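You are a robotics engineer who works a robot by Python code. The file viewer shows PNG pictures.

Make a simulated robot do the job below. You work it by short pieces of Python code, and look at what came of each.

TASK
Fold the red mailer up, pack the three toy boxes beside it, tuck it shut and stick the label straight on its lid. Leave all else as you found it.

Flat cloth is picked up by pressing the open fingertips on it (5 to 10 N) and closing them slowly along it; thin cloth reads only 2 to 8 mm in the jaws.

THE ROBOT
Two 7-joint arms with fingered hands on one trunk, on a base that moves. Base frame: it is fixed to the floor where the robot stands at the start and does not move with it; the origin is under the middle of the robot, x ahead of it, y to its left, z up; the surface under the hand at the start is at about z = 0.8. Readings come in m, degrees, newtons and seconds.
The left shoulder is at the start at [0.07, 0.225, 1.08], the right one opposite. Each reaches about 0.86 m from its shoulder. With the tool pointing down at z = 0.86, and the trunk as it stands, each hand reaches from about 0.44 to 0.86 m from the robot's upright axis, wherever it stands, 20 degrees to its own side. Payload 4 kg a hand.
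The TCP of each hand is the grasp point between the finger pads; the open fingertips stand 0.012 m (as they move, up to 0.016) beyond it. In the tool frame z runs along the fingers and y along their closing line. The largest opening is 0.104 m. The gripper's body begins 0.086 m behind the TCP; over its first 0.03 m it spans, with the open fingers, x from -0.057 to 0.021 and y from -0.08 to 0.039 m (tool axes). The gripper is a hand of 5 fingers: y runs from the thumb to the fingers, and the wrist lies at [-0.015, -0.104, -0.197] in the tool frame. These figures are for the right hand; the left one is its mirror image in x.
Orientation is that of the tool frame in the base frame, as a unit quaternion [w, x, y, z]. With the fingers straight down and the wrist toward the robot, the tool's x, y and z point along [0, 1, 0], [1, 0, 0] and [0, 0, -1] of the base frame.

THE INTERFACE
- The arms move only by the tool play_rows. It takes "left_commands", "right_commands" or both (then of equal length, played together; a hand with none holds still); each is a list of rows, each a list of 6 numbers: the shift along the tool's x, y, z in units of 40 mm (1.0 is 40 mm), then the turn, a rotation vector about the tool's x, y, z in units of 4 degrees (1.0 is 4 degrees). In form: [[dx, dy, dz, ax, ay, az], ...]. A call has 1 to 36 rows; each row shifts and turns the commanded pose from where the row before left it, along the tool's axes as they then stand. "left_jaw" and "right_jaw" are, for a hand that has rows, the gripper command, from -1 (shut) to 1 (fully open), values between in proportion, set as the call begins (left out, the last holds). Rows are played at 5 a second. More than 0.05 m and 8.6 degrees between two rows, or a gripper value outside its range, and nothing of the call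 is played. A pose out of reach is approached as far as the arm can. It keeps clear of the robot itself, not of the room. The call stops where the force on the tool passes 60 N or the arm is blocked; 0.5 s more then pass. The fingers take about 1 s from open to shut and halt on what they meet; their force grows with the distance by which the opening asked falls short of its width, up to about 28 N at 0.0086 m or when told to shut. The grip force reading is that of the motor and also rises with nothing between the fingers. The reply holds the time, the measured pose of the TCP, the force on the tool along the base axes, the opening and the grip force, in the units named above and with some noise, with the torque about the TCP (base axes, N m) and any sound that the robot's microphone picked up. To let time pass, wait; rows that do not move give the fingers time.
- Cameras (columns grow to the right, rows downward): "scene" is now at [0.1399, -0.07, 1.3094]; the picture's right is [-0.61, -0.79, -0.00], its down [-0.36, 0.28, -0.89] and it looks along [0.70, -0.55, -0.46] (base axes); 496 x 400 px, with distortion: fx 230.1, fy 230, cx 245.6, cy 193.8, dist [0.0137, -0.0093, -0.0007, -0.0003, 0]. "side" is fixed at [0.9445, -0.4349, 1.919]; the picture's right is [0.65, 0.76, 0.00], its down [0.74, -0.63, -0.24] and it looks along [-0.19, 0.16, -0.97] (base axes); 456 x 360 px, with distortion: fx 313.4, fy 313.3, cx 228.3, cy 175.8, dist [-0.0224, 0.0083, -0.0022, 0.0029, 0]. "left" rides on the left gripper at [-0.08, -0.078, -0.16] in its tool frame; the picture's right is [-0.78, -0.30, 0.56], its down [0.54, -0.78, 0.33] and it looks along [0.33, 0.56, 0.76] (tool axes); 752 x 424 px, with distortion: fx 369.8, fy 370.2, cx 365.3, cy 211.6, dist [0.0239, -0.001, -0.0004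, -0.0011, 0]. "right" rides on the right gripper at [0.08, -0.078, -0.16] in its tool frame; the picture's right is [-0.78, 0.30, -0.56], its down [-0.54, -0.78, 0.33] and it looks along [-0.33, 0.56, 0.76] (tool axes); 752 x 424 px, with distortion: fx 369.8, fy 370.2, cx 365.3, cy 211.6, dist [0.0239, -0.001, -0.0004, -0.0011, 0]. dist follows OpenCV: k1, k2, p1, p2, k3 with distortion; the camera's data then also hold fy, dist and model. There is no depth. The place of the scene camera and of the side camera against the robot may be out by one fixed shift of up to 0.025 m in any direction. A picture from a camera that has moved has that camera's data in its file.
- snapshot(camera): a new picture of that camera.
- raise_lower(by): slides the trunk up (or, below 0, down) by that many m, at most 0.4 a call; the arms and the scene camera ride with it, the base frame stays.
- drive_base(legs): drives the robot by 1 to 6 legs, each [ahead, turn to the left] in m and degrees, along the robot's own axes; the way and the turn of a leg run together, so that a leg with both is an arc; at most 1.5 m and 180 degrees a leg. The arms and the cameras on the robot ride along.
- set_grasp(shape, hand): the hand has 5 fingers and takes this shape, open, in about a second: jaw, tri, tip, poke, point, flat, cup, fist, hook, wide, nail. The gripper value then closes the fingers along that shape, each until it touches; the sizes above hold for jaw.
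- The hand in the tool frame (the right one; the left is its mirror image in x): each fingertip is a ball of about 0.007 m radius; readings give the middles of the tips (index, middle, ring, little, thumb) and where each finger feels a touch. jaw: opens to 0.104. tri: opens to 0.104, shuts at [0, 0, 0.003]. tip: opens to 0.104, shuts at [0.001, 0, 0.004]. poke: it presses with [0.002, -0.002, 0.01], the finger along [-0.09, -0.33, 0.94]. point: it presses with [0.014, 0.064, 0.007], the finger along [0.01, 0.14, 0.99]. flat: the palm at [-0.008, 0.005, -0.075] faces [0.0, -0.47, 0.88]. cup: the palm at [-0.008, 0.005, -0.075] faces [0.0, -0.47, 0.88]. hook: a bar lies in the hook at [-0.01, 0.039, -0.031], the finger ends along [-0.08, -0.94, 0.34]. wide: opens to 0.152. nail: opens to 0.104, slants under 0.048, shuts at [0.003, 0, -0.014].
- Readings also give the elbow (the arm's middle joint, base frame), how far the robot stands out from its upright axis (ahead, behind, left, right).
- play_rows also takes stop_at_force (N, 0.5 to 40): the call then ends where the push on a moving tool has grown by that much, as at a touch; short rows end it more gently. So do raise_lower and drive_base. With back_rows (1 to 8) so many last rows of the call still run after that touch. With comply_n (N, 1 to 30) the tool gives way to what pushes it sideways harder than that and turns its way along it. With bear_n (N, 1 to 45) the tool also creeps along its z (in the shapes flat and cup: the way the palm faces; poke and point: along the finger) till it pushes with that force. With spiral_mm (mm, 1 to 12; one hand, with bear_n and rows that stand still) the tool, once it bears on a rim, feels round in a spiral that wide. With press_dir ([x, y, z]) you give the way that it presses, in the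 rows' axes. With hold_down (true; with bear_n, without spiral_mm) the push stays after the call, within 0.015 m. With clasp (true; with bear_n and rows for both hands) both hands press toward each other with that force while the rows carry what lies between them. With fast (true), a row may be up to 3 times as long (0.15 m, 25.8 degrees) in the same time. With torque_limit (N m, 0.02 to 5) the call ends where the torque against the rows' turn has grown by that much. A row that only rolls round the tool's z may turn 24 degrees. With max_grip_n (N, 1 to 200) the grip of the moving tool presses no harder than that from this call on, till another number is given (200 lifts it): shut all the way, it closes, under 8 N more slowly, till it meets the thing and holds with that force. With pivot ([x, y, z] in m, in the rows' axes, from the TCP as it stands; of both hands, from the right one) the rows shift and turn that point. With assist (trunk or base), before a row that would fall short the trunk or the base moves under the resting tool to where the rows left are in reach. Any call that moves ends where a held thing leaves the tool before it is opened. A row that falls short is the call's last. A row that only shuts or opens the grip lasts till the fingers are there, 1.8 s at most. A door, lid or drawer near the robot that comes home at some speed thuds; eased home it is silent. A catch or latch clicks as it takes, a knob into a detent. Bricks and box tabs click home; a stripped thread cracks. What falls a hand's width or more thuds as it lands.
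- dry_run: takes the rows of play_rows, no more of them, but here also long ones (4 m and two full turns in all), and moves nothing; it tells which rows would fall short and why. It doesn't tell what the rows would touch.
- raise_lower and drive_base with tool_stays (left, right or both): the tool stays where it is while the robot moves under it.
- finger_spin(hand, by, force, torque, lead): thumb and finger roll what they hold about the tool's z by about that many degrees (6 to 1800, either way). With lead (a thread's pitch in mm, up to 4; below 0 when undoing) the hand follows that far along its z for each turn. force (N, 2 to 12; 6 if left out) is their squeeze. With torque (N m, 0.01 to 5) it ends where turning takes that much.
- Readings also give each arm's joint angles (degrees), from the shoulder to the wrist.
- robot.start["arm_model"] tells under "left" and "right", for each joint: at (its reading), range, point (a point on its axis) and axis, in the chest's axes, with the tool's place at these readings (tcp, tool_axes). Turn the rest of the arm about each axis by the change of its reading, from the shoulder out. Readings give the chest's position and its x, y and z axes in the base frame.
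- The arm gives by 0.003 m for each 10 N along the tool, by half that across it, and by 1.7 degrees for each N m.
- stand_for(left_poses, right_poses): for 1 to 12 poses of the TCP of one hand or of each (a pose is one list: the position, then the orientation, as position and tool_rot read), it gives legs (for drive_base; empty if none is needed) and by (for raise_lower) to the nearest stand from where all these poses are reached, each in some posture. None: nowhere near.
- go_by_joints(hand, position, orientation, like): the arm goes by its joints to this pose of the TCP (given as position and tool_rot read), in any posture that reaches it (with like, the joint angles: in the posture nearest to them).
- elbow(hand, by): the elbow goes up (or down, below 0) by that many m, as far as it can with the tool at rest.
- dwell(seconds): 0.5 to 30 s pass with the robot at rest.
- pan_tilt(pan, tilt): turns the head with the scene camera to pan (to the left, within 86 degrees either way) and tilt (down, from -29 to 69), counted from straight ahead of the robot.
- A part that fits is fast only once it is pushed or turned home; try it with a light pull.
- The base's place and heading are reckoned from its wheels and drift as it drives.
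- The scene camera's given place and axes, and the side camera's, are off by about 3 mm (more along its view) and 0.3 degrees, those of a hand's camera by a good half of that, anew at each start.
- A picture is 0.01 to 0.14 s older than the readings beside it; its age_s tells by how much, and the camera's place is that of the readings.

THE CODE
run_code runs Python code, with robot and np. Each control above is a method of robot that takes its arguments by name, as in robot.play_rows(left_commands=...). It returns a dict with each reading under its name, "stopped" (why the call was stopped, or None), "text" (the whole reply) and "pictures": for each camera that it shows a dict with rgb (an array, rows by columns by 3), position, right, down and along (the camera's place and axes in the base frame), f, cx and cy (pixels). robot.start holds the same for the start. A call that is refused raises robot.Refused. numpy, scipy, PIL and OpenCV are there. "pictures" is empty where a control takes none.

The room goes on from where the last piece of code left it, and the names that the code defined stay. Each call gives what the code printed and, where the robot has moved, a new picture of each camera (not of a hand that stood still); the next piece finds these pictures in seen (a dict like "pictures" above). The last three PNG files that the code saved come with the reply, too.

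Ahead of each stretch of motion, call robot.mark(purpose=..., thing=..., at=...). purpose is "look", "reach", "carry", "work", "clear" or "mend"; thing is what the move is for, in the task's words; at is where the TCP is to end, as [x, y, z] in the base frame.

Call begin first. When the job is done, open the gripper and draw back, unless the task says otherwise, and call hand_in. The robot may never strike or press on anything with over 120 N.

Request:
begin()

```text
The code runs in /workdir/runs/start0.
clock: 0.0
left_position: [0.51, -0.1002, 1.1029]
left_tool_rot: [0.0, 0.707, 0.707, 0.0]
left_wrist_force: [0.2, 1.4, -0.1]
left_wrist_torque: [-0.02, 0.0, 0.02]
left_gripper_width: 0.1039
left_grip_force: 0.0
left_shape: jaw
left_fingertips: [[-0.0066, 0.0583, 0.0027], [0.0111, 0.0593, 0.0044], [0.0282, 0.0595, 0.0002], [0.0427, 0.0571, -0.0192], [0.0005, -0.059, 0.0018]]
left_joint angles: [117.9, 1.8, -83.4, 82.6, -99.9, 95.0, -100.1]
left_elbow: [0.3621, 0.2111, 1.2351]
right_position: [0.3778, -0.4813, 1.0016]
right_tool_rot: [-0.001, 0.707, 0.707, 0.001]
right_wrist_force: [-0.2, 0.6, -0.3]
right_wrist_torque: [0.01, -0.02, 0.0]
right_gripper_width: 0.1037
right_grip_force: 0.0
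right_shape: jaw
right_fingertips: [[0.0058, 0.0578, 0.0032], [-0.0117, 0.0586, 0.0035], [-0.0275, 0.0591, 0.0004], [-0.0427, 0.0565, -0.0184], [-0.0006, -0.0584, 0.0013]]
right_joint angles: [43.4, 123.8, -40.3, 119.4, 110.6, -48.5, 7.1]
right_elbow: [-0.0361, -0.5069, 1.2176]
trunk travel left (down, up): [-0.575, 0.365]
robot x, y, heading: [0.0027, 0.0003, 0.2]
stands out: [0.586, 0.27, 0.308, 0.577]
chest position: [0.0004, -0.0004, 1.0794]
chest axes: [[1.0, 0.0, -0.0001], [0.0, 1.0, 0.0002], [0.0001, -0.0002, 1.0]]
head pan, tilt: [-37.9, 27.3]
at 0 s; pictures: scene, right, left, side
```

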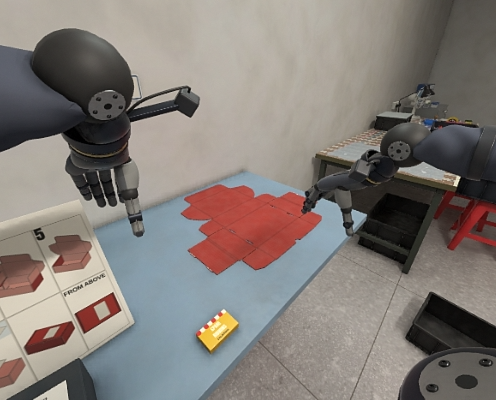

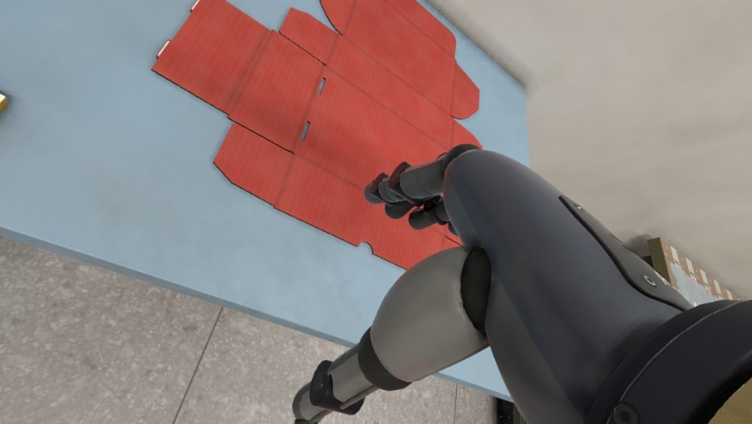

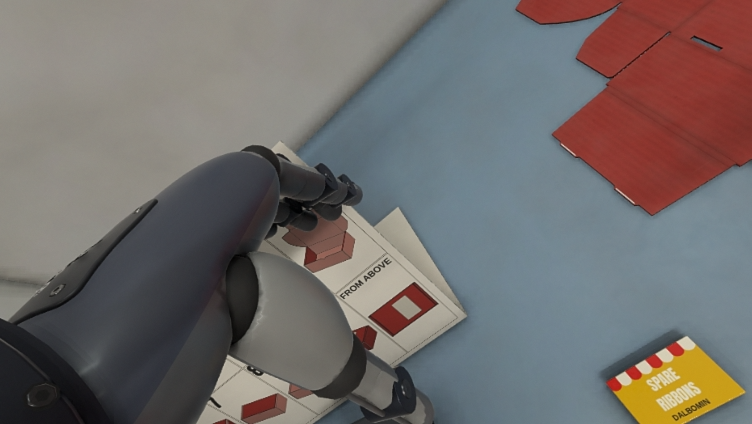

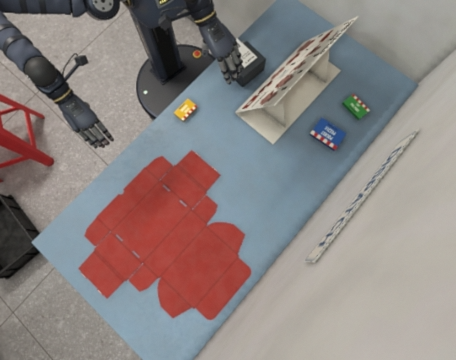

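```python
import cv2, numpy as np, json
from PIL import Image
print(robot.start.keys())
for k,v in robot.start.items():
    if k not in('pictures','text'): print(k, v)
P=robot.start['pictures']
for k,v in P.items():
    print(k,{a:b for a,b in v.items() if a!='rgb'})
def save(name,pic,s=3,crop=None):
    im=pic['rgb'] if isinstance(pic,dict) else pic
    im=np.asarray(im)
    if crop is not None:
        x0,y0,x1,y1=crop; im=im[y0:y1,x0:x1]
    im=cv2.resize(im,None,fx=s,fy=s,interpolation=cv2.INTER_CUBIC)
    Image.fromarray(im).save(name)
save('side.png',P['side'],3)
save('scene.png',P['scene'],3)
import os; print(os.getcwd())
```

```text
dict_keys(['stopped', 'text', 'clock', 'left_position', 'left_tool_rot', 'left_wrist_force', 'left_wrist_torque', 'left_gripper_width', 'left_grip_force', 'left_shape', 'left_fingertips', 'left_joint angles', 'left_elbow', 'right_position', 'right_tool_rot', 'right_wrist_force', 'right_wrist_torque', 'right_gripper_width', 'right_grip_force', 'right_shape', 'right_fingertips', 'right_joint angles', 'right_elbow', 'trunk travel left (down, up)', 'robot x, y, heading', 'stands out', 'chest position', 'chest axes', 'head pan, tilt', 'pictures', 'arm_model'])
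stopped None
clock 0.0
left_position [0.51, -0.1002, 1.1029]
left_tool_rot [0.0, 0.707, 0.707, 0.0]
left_wrist_force [0.2, 1.4, -0.1]
left_wrist_torque [-0.02, 0.0, 0.02]
left_gripper_width 0.1039
left_grip_force 0.0
left_shape jaw
left_fingertips [[-0.0066, 0.0583, 0.0027], [0.0111, 0.0593, 0.0044], [0.0282, 0.0595, 0.0002], [0.0427, 0.0571, -0.0192], [0.0005, -0.059, 0.0018]]
left_joint angles [117.9, 1.8, -83.4, 82.6, -99.9, 95.0, -100.1]
left_elbow [0.3621, 0.2111, 1.2351]
right_position [0.3778, -0.4813, 1.0016]
right_tool_rot [-0.001, 0.707, 0.707, 0.001]
right_wrist_force [-0.2, 0.6, -0.3]
right_wrist_torque [0.01, -0.02, 0.0]
right_gripper_width 0.1037
right_grip_force 0.0
right_shape jaw
right_fingertips [[0.0058, 0.0578, 0.0032], [-0.0117, 0.0586, 0.0035], [-0.0275, 0.0591, 0.0004], [-0.0427, 0.0565, -0.0184], [-0.0006, -0.0584, 0.0013]]
right_joint angles [43.4, 123.8, -40.3, 119.4, 110.6, -48.5, 7.1]
right_elbow [-0.0361, -0.5069, 1.2176]
trunk travel left (down, up) [-0.575, 0.365]
robot x, y, heading [0.0027, 0.0003, 0.2]
stands out [0.586, 0.27, 0.308, 0.577]
chest position [0.0004, -0.0004, 1.0794]
chest axes [[1.0, 0.0, -0.0001], [0.0, 1.0, 0.0002], [0.0001, -0.0002, 1.0]]
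head pan, tilt [-37.9, 27.3]
arm_model {'left': {'at': [117.9, 1.77, -83.45, 82.65, -99.87, 94.99, -100.09], 'range': [[-66.0, 170.0], [-23.0, 147.0], [-147.0, 147.0], [2.0, 144.0], [-164.0, 164.0], [-115.0, 115.0], [-172.0, 172.0]], 'point': [[0.0699, 0.1552, 0.0], [0.0699, 0.2252, 0.0], [0.1573, 0.2283, 0.0463], [0.3608, 0.2156, 0.1567], [0.387, 0.1215, 0.183], [0.4054, -0.0853, 0.2198], [0.4385, -0.0853, 0.1759]], 'axis': [[0.0, -1.0, 0.0002], [-0.4681, 0.0002, 0.8837], [-0.8832, -0.031, -0.4679], [0.4682, -0.1142, -0.8762], [-0.087, 0.9808, -0.1743], [0.7861, 0.1751, 0.5928], [-0.6021, -0.0001, 0.7985]], 'slides': [False, False, False, False, False, False, False], 'tcp': [0.5099, -0.1003, 0.0226], 'tool_axes': [[0.0, 1.0, 0.0001], [1.0, 0.0, 0.0003], [0.0003, 0.0001, -1.0]]}, 'right': {'at': [43.41, 123.83, -40.31, 119.36, 110.57, -48.51, 7.1], 'range': [[-66.0, 170.0], [-23.0, 147.0], [-147.0, 147.0], [2.0, 144.0], [-164.0, 164.0], [-115.0, 115.0], [-172.0, 172.0]], 'point': [[0.0699, -0.1548, 0.0001], [0.0699, -0.2248, 0.0001], [0.032, -0.307, 0.0402], [-0.0379, -0.5061, 0.1363], [0.0629, -0.5148, 0.1366], [0.2721, -0.4951, 0.1193], [0.3052, -0.4951, 0.0754]], 'axis': [[0.0, -1.0, 0.0002], [-0.7264, -0.0001, -0.6873], [-0.3826, -0.8306, 0.4046], [0.0346, 0.4247, 0.9047], [0.9923, 0.0934, -0.0818], [0.0994, -0.9923, 0.0736], [0.6018, 0.0011, -0.7987]], 'slides': [False, False, False, False, False, False, False], 'tcp': [0.3765, -0.4799, -0.0779], 'tool_axes': [[-0.0007, 1.0, 0.0008], [1.0, 0.0007, 0.0], [0.0, 0.0008, -1.0]]}}
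scene {'position': array([ 0.1399, -0.07  ,  1.3094]), 'right': array([-6.141e-01, -7.892e-01, -1.000e-04]), 'down': array([-0.3623,  0.282 , -0.8884]), 'along': array([ 0.7011, -0.5455, -0.4592]), 'f': 230.1, 'cx': 245.6, 'cy': 193.8, 'fy': 230.0, 'dist': array([ 0.0137, -0.0093, -0.0007, -0.0003,  0.    ]), 'model': 'radial', 'age_s': 0.044}
right {'position': array([ 0.2984, -0.3992,  1.163 ]), 'right': array([ 0.2961, -0.7768,  0.5558]), 'down': array([-0.7767, -0.5345, -0.3334]), 'along': array([ 0.556 , -0.333 , -0.7615]), 'f': 369.8, 'cx': 365.3, 'cy': 211.6, 'fy': 370.2, 'dist': array([ 0.0239, -0.001 , -0.0004, -0.0011,  0.    ]), 'model': 'radial', 'age_s': 0.044}
left {'position': array([ 0.4333, -0.1809,  1.2627]), 'right': array([-0.2967, -0.7751, -0.5577]), 'down': array([-0.7761,  0.5361, -0.3321]), 'along': array([ 0.5564,  0.3343, -0.7607]), 'f': 369.8, 'cx': 365.3, 'cy': 211.6, 'fy': 370.2, 'dist': array([ 0.0239, -0.001 , -0.0004, -0.0011,  0.    ]), 'model': 'radial', 'age_s': 0.044}
side {'position': array([ 0.9445, -0.4349,  1.919 ]), 'right': array([0.6511, 0.759 , 0.    ]), 'down': array([ 0.736 , -0.6314, -0.2442]), 'along': array([-0.1853,  0.159 , -0.9697]), 'f': 313.4, 'cx': 228.3, 'cy': 175.8, 'fy': 313.3, 'dist': array([-0.0224,  0.0083, -0.0022,  0.0029,  0.    ]), 'model': 'radial', 'age_s': 0.026}
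/workdir/runs/start0
at 0 s; pictures: side.png, scene.png
```

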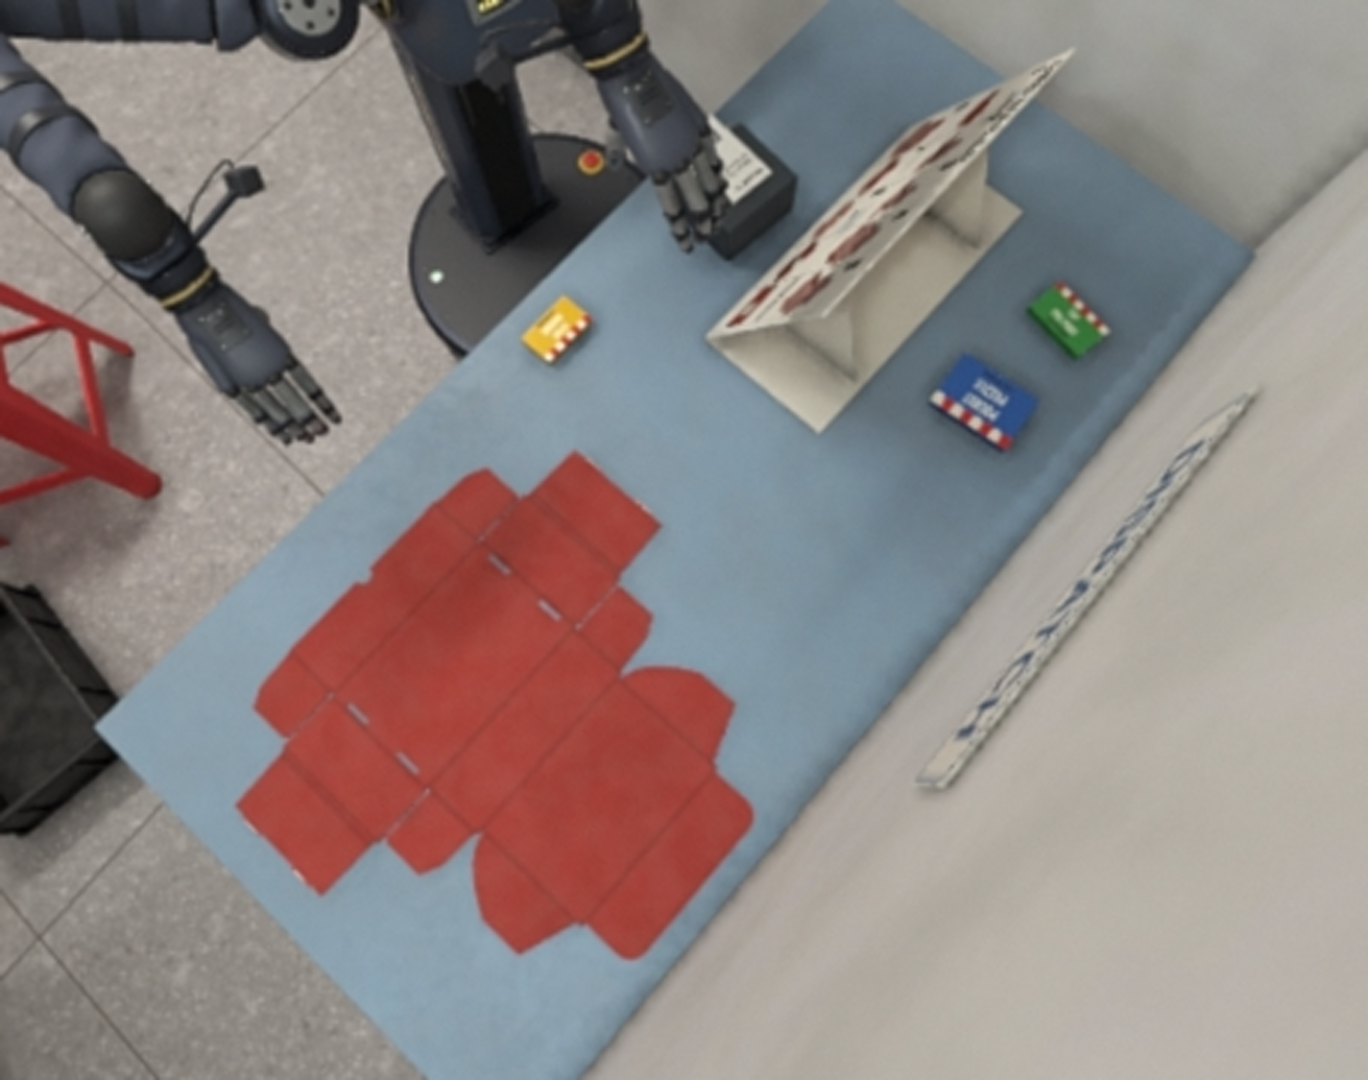

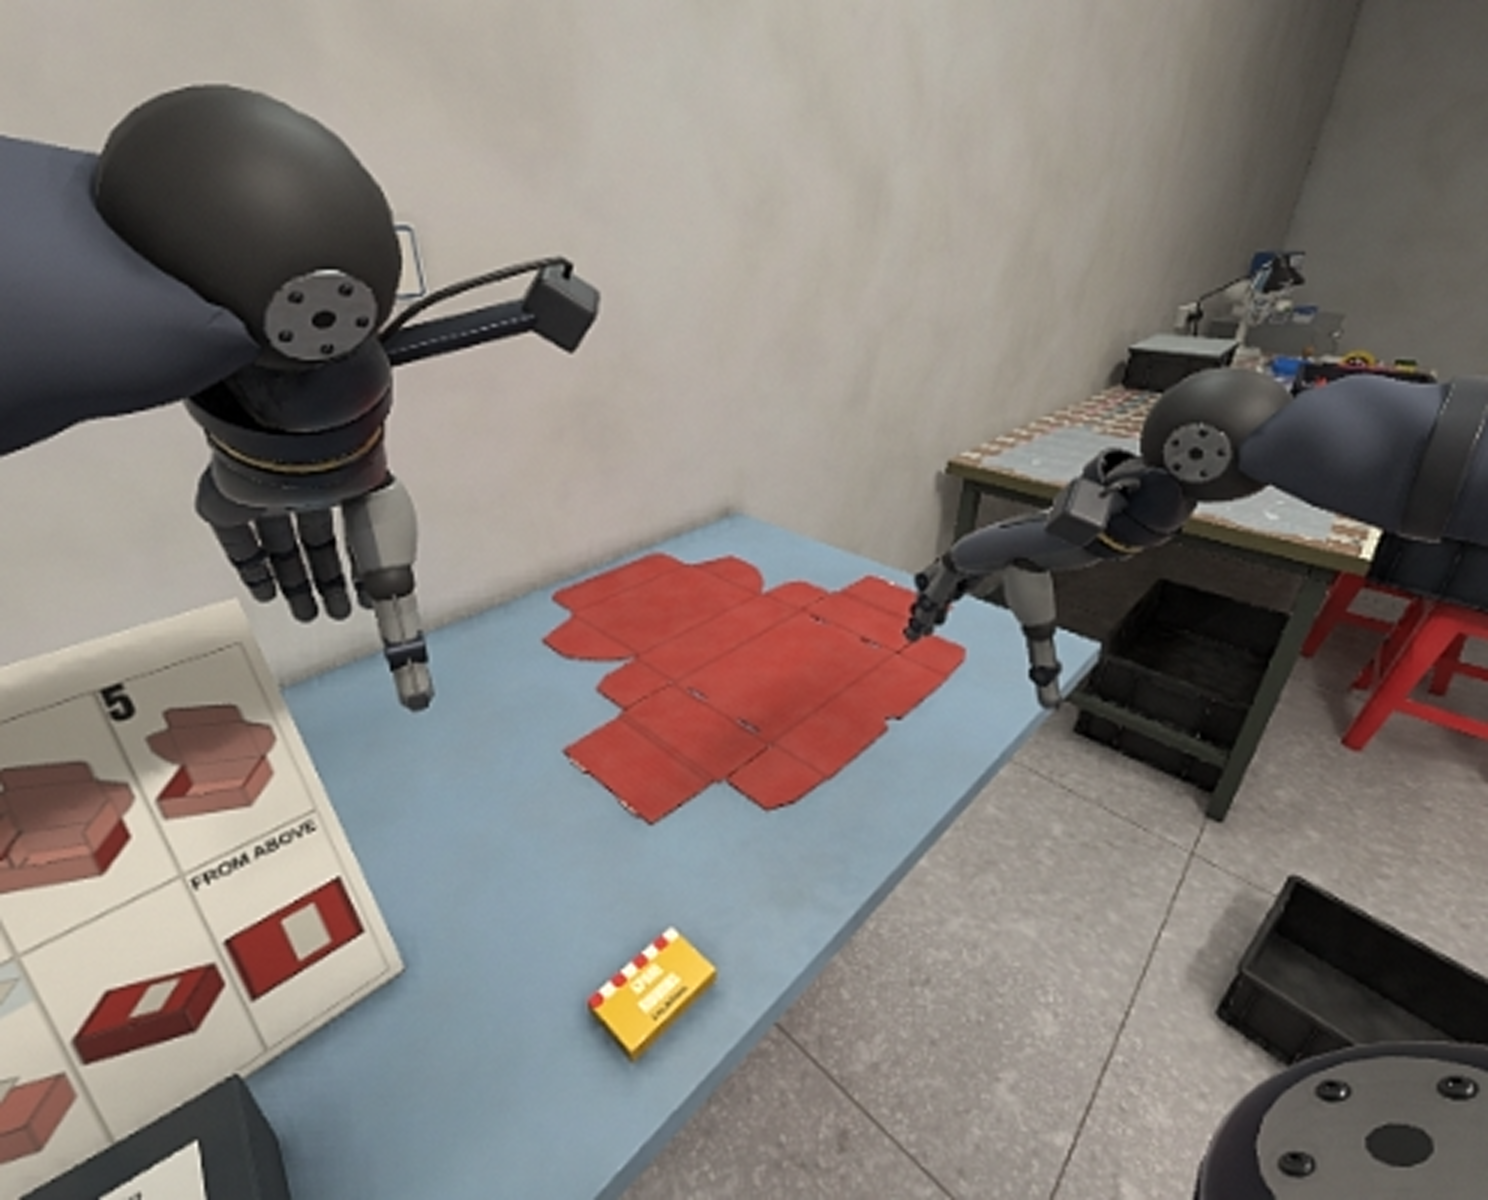

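```python
from scipy.spatial.transform import Rotation as Rot
def K(p): return np.array([[p['f'],0,p['cx']],[0,p.get('fy',p['f']),p['cy']],[0,0,1]])
def camR(p):
    M=np.array([p['right'],p['down'],p['along']],float)
    u,s,vt=np.linalg.svd(M); return u@vt
def proj(p,X):
    X=np.atleast_2d(np.asarray(X,float))
    c=(X-np.asarray(p['position']))@camR(p).T
    x=c[:,0]/c[:,2]; y=c[:,1]/c[:,2]
    k1,k2,p1,p2,k3=p['dist']; r2=x*x+y*y
    g=1+k1*r2+k2*r2*r2+k3*r2**3
    xd=x*g+2*p1*x*y+p2*(r2+2*x*x); yd=y*g+p1*(r2+2*y*y)+2*p2*x*y
    uv=np.stack([p['f']*xd+p['cx'],p.get('fy',p['f'])*yd+p['cy']],1)
    uv[(c[:,2]<=0.01)|(r2>3.5)]=-1e4
    return uv
def ray(p,uv):
    n=cv2.undistortPoints(np.array([[uv]],float),K(p),np.asarray(p['dist'],float))[0,0]
    d=camR(p).T@np.array([n[0],n[1],1]); return d/np.linalg.norm(d)
def onz(p,uv,z):
    d=ray(p,uv); o=np.asarray(p['position']); return o+d*(z-o[2])/d[2]
def tri(obs):
    A=np.zeros((3,3));b=np.zeros(3)
    for p,uv in obs:
        d=ray(p,uv);M=np.eye(3)-np.outer(d,d);A+=M;b+=M@np.asarray(p['position'])
    X=np.linalg.solve(A,b)
    return X,[np.round(proj(p,X)[0]-uv,1) for p,uv in obs]
def ortho(p,z,x0,x1,y0,y1,res=0.001,grid=0.05,name=None):
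    # picture: up = +x, right = -y
    xs=np.arange(x1,x0,-res); ys=np.arange(y1,y0,-res)
    Y,X=np.meshgrid(ys,xs)
    uv=proj(p,np.stack([X.ravel(),Y.ravel(),np.full(X.size,z)],1)).astype(np.float32)
    im=cv2.remap(np.ascontiguousarray(p['rgb']),uv[:,0].reshape(X.shape),uv[:,1].reshape(X.shape),cv2.INTER_CUBIC)
    if grid:
        ov=im.copy()
        for x in np.arange(np.ceil(x0/grid)*grid,x1,grid):
            r=int(round((x1-x)/res)); cv2.line(ov,(0,r),(im.shape[1],r),(255,255,0),1); cv2.putText(im,'%.2f'%x,(2,r-2),0,0.4,(0,0,0),1);cv2.putText(ov,'%.2f'%x,(2,r-2),0,0.4,(0,0,0),1)
        for y in np.arange(np.ceil(y0/grid)*grid,y1,grid):
            c=int(round((y1-y)/res)); cv2.line(ov,(c,0),(c,im.shape[0]),(255,255,0),1); cv2.putText(im,'%.2f'%y,(c+2,12),0,0.4,(0,0,0),1);cv2.putText(ov,'%.2f'%y,(c+2,12),0,0.4,(0,0,0),1)
        im=cv2.addWeighted(im,0.7,ov,0.3,0)
    if name: Image.fromarray(im).save(name)
    return im
ortho(P['side'],0.8,0.25,1.15,-1.0,0.55,0.001,0.1,'o_side.png')
ortho(P['right'],0.8,0.35,1.05,-0.95,-0.2,0.0006,0.05,'o_right.png')
ortho(P['left'],0.8,0.35,1.05,-0.75,0.1,0.0006,0.05,'o_left.png');
```

```text
at 0 s; pictures: o_side.png, o_right.png, o_left.png
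```

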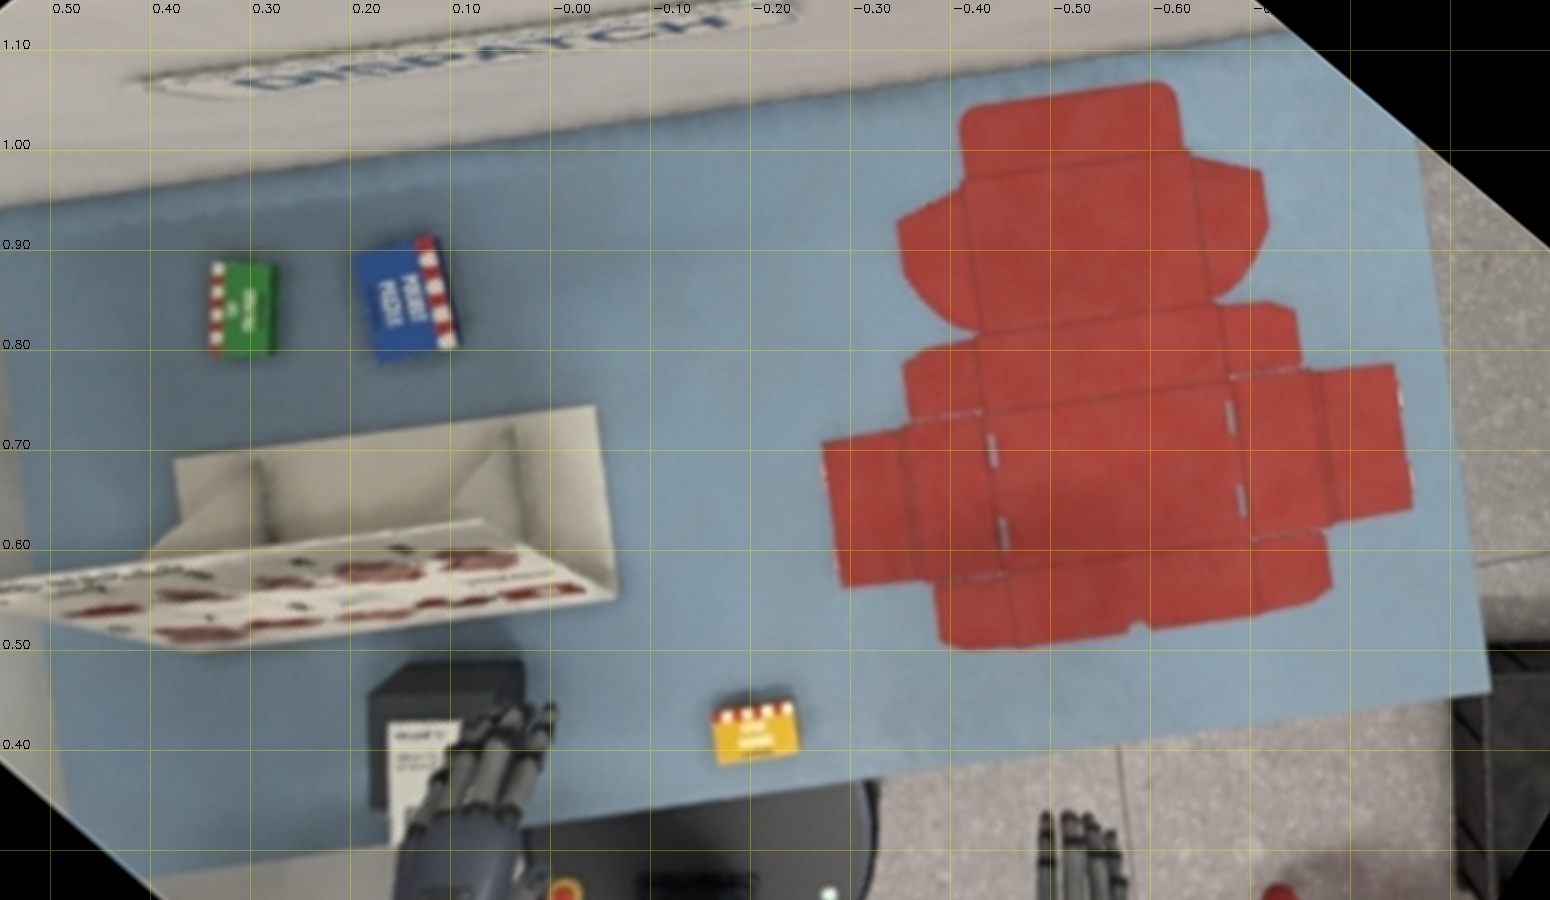

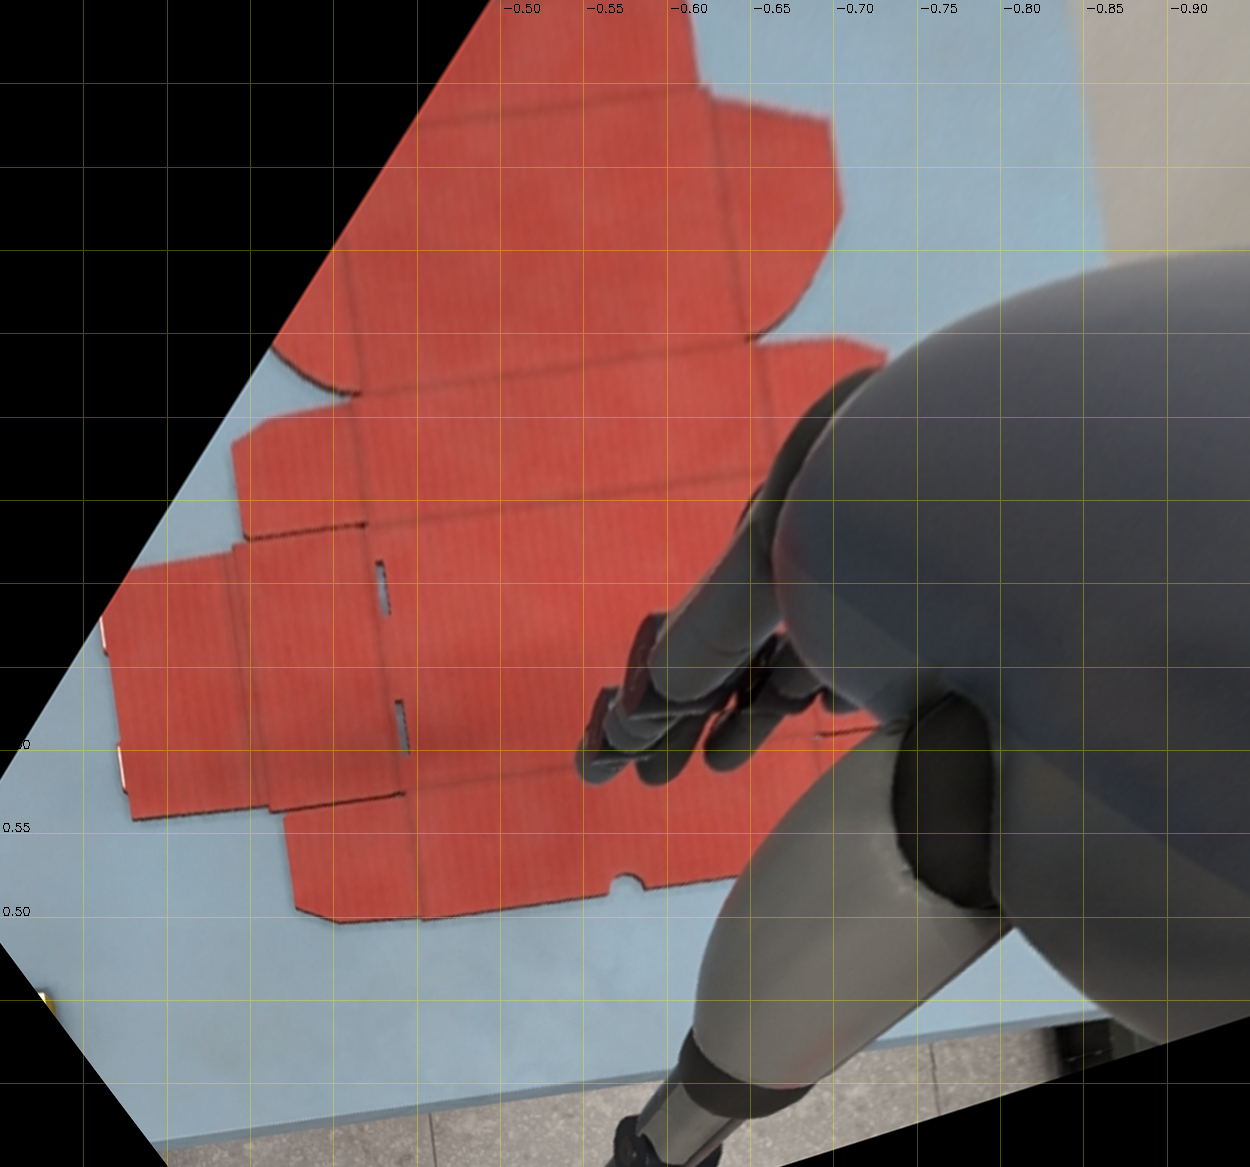

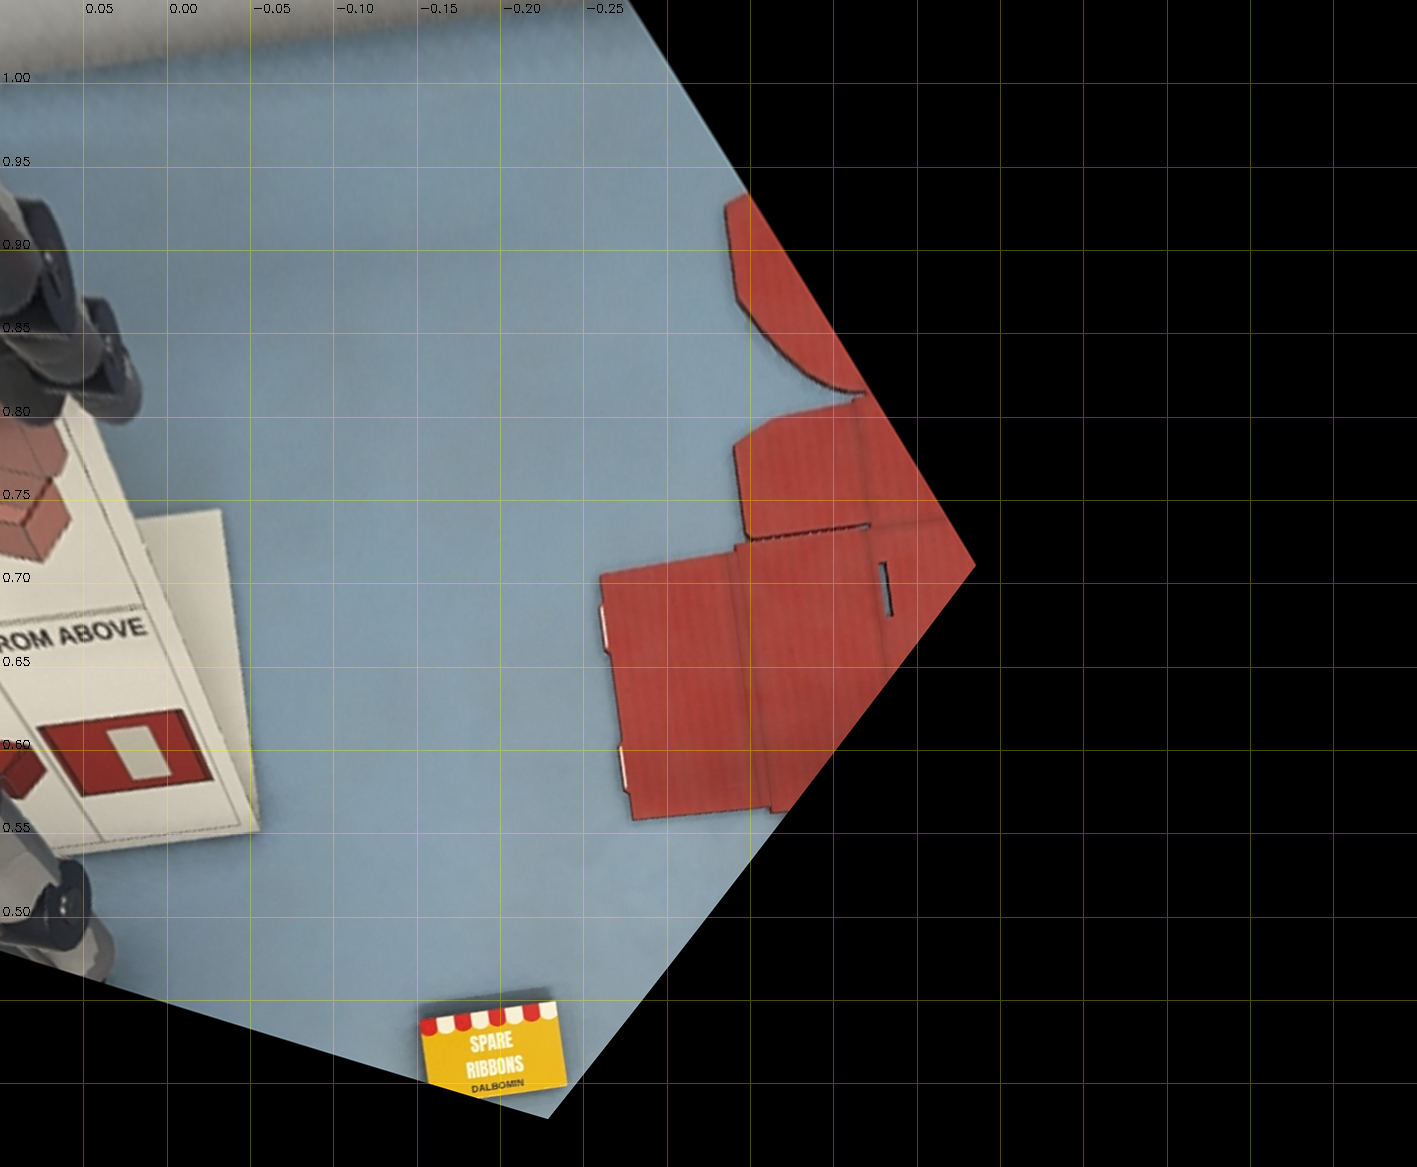

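```python
robot.mark(purpose="look", thing="folding guide card and label", at=[0.51,-0.10,1.10])
r=robot.pan_tilt(pan=18,tilt=46)
print(r['text'])
s=robot.snapshot(camera='scene')
print(s['pictures'].keys())
pc=s['pictures']['scene']; card1=pc
save('scene.png',pc,3)
```

```text
clock: 1.6
left_position: [0.51, -0.1002, 1.103]
left_tool_rot: [0.0, 0.707, 0.707, 0.0]
left_wrist_force: [0.1, 1.0, 0.0]
left_wrist_torque: [0.03, -0.04, -0.01]
left_gripper_width: 0.1039
left_grip_force: 0.0
left_shape: jaw
left_fingertips: [[-0.0066, 0.0583, 0.0027], [0.0111, 0.0593, 0.0044], [0.0282, 0.0595, 0.0002], [0.0427, 0.0571, -0.0192], [0.0005, -0.059, 0.0018]]
left_joint angles: [117.9, 1.8, -83.4, 82.6, -99.9, 95.0, -100.1]
left_elbow: [0.3621, 0.2111, 1.2351]
right_position: [0.3778, -0.4813, 1.0016]
right_tool_rot: [-0.001, 0.707, 0.707, 0.001]
right_wrist_force: [-0.3, 0.1, -0.6]
right_wrist_torque: [0.0, -0.01, -0.03]
right_gripper_width: 0.1037
right_grip_force: 0.0
right_shape: jaw
right_fingertips: [[0.0058, 0.0578, 0.0032], [-0.0117, 0.0586, 0.0035], [-0.0275, 0.0591, 0.0004], [-0.0427, 0.0565, -0.0184], [-0.0006, -0.0584, 0.0013]]
right_joint angles: [43.4, 123.8, -40.3, 119.4, 110.6, -48.5, 7.1]
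right_elbow: [-0.0361, -0.5069, 1.2176]
trunk travel left (down, up): [-0.575, 0.365]
robot x, y, heading: [0.0027, 0.0003, 0.2]
stands out: [0.586, 0.27, 0.308, 0.577]
chest position: [0.0004, -0.0004, 1.0794]
chest axes: [[1.0, 0.0, -0.0001], [0.0, 1.0, 0.0002], [0.0001, -0.0002, 1.0]]
head pan, tilt: [18.1, 46.1]
dict_keys(['scene'])
at 2 s; pictures: scene, side, scene.png
```

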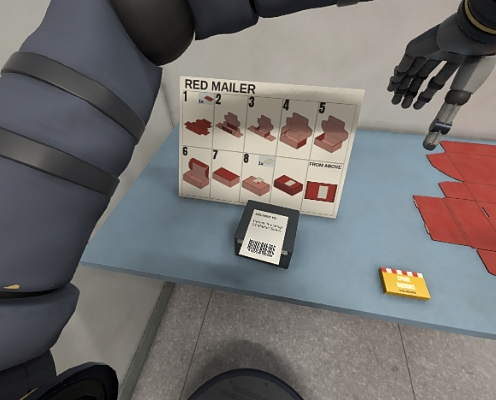

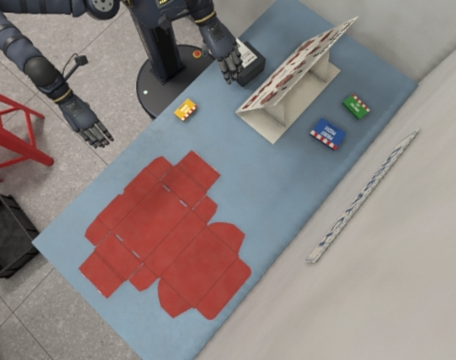

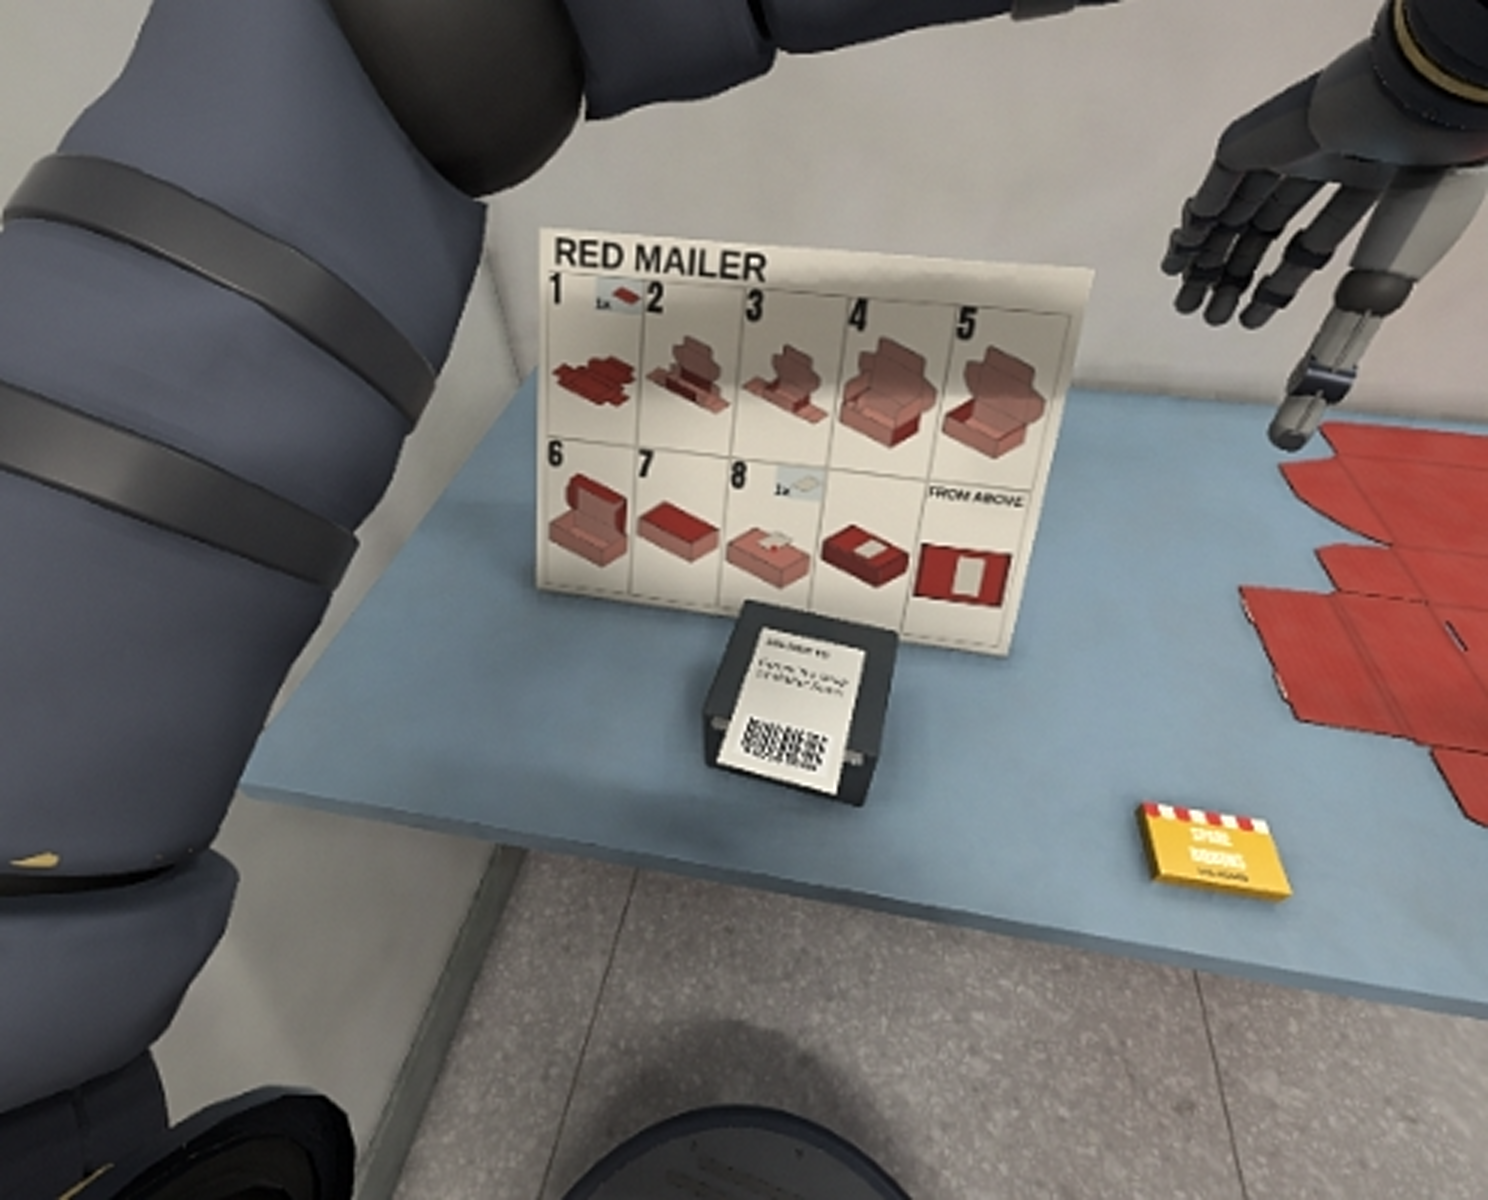

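```python
def avg(cam,n=6):
    ps=[robot.snapshot(camera=cam)['pictures'][cam] for i in range(n)]
    p=dict(ps[-1]); p['rgb']=np.clip(np.mean([q['rgb'].astype(float) for q in ps],0)+0.5,0,255).astype(np.uint8); return p
card1=avg('scene',6)
save('card.png',card1,8,(172,70,372,275))
side0=avg('side',6)
save('side_c.png',side0,7,(160,10,400,170))
save('left_c.png',P['left'],3,(150,120,500,424))
```

```text
at 2 s; pictures: card.png, side_c.png, left_c.png
```

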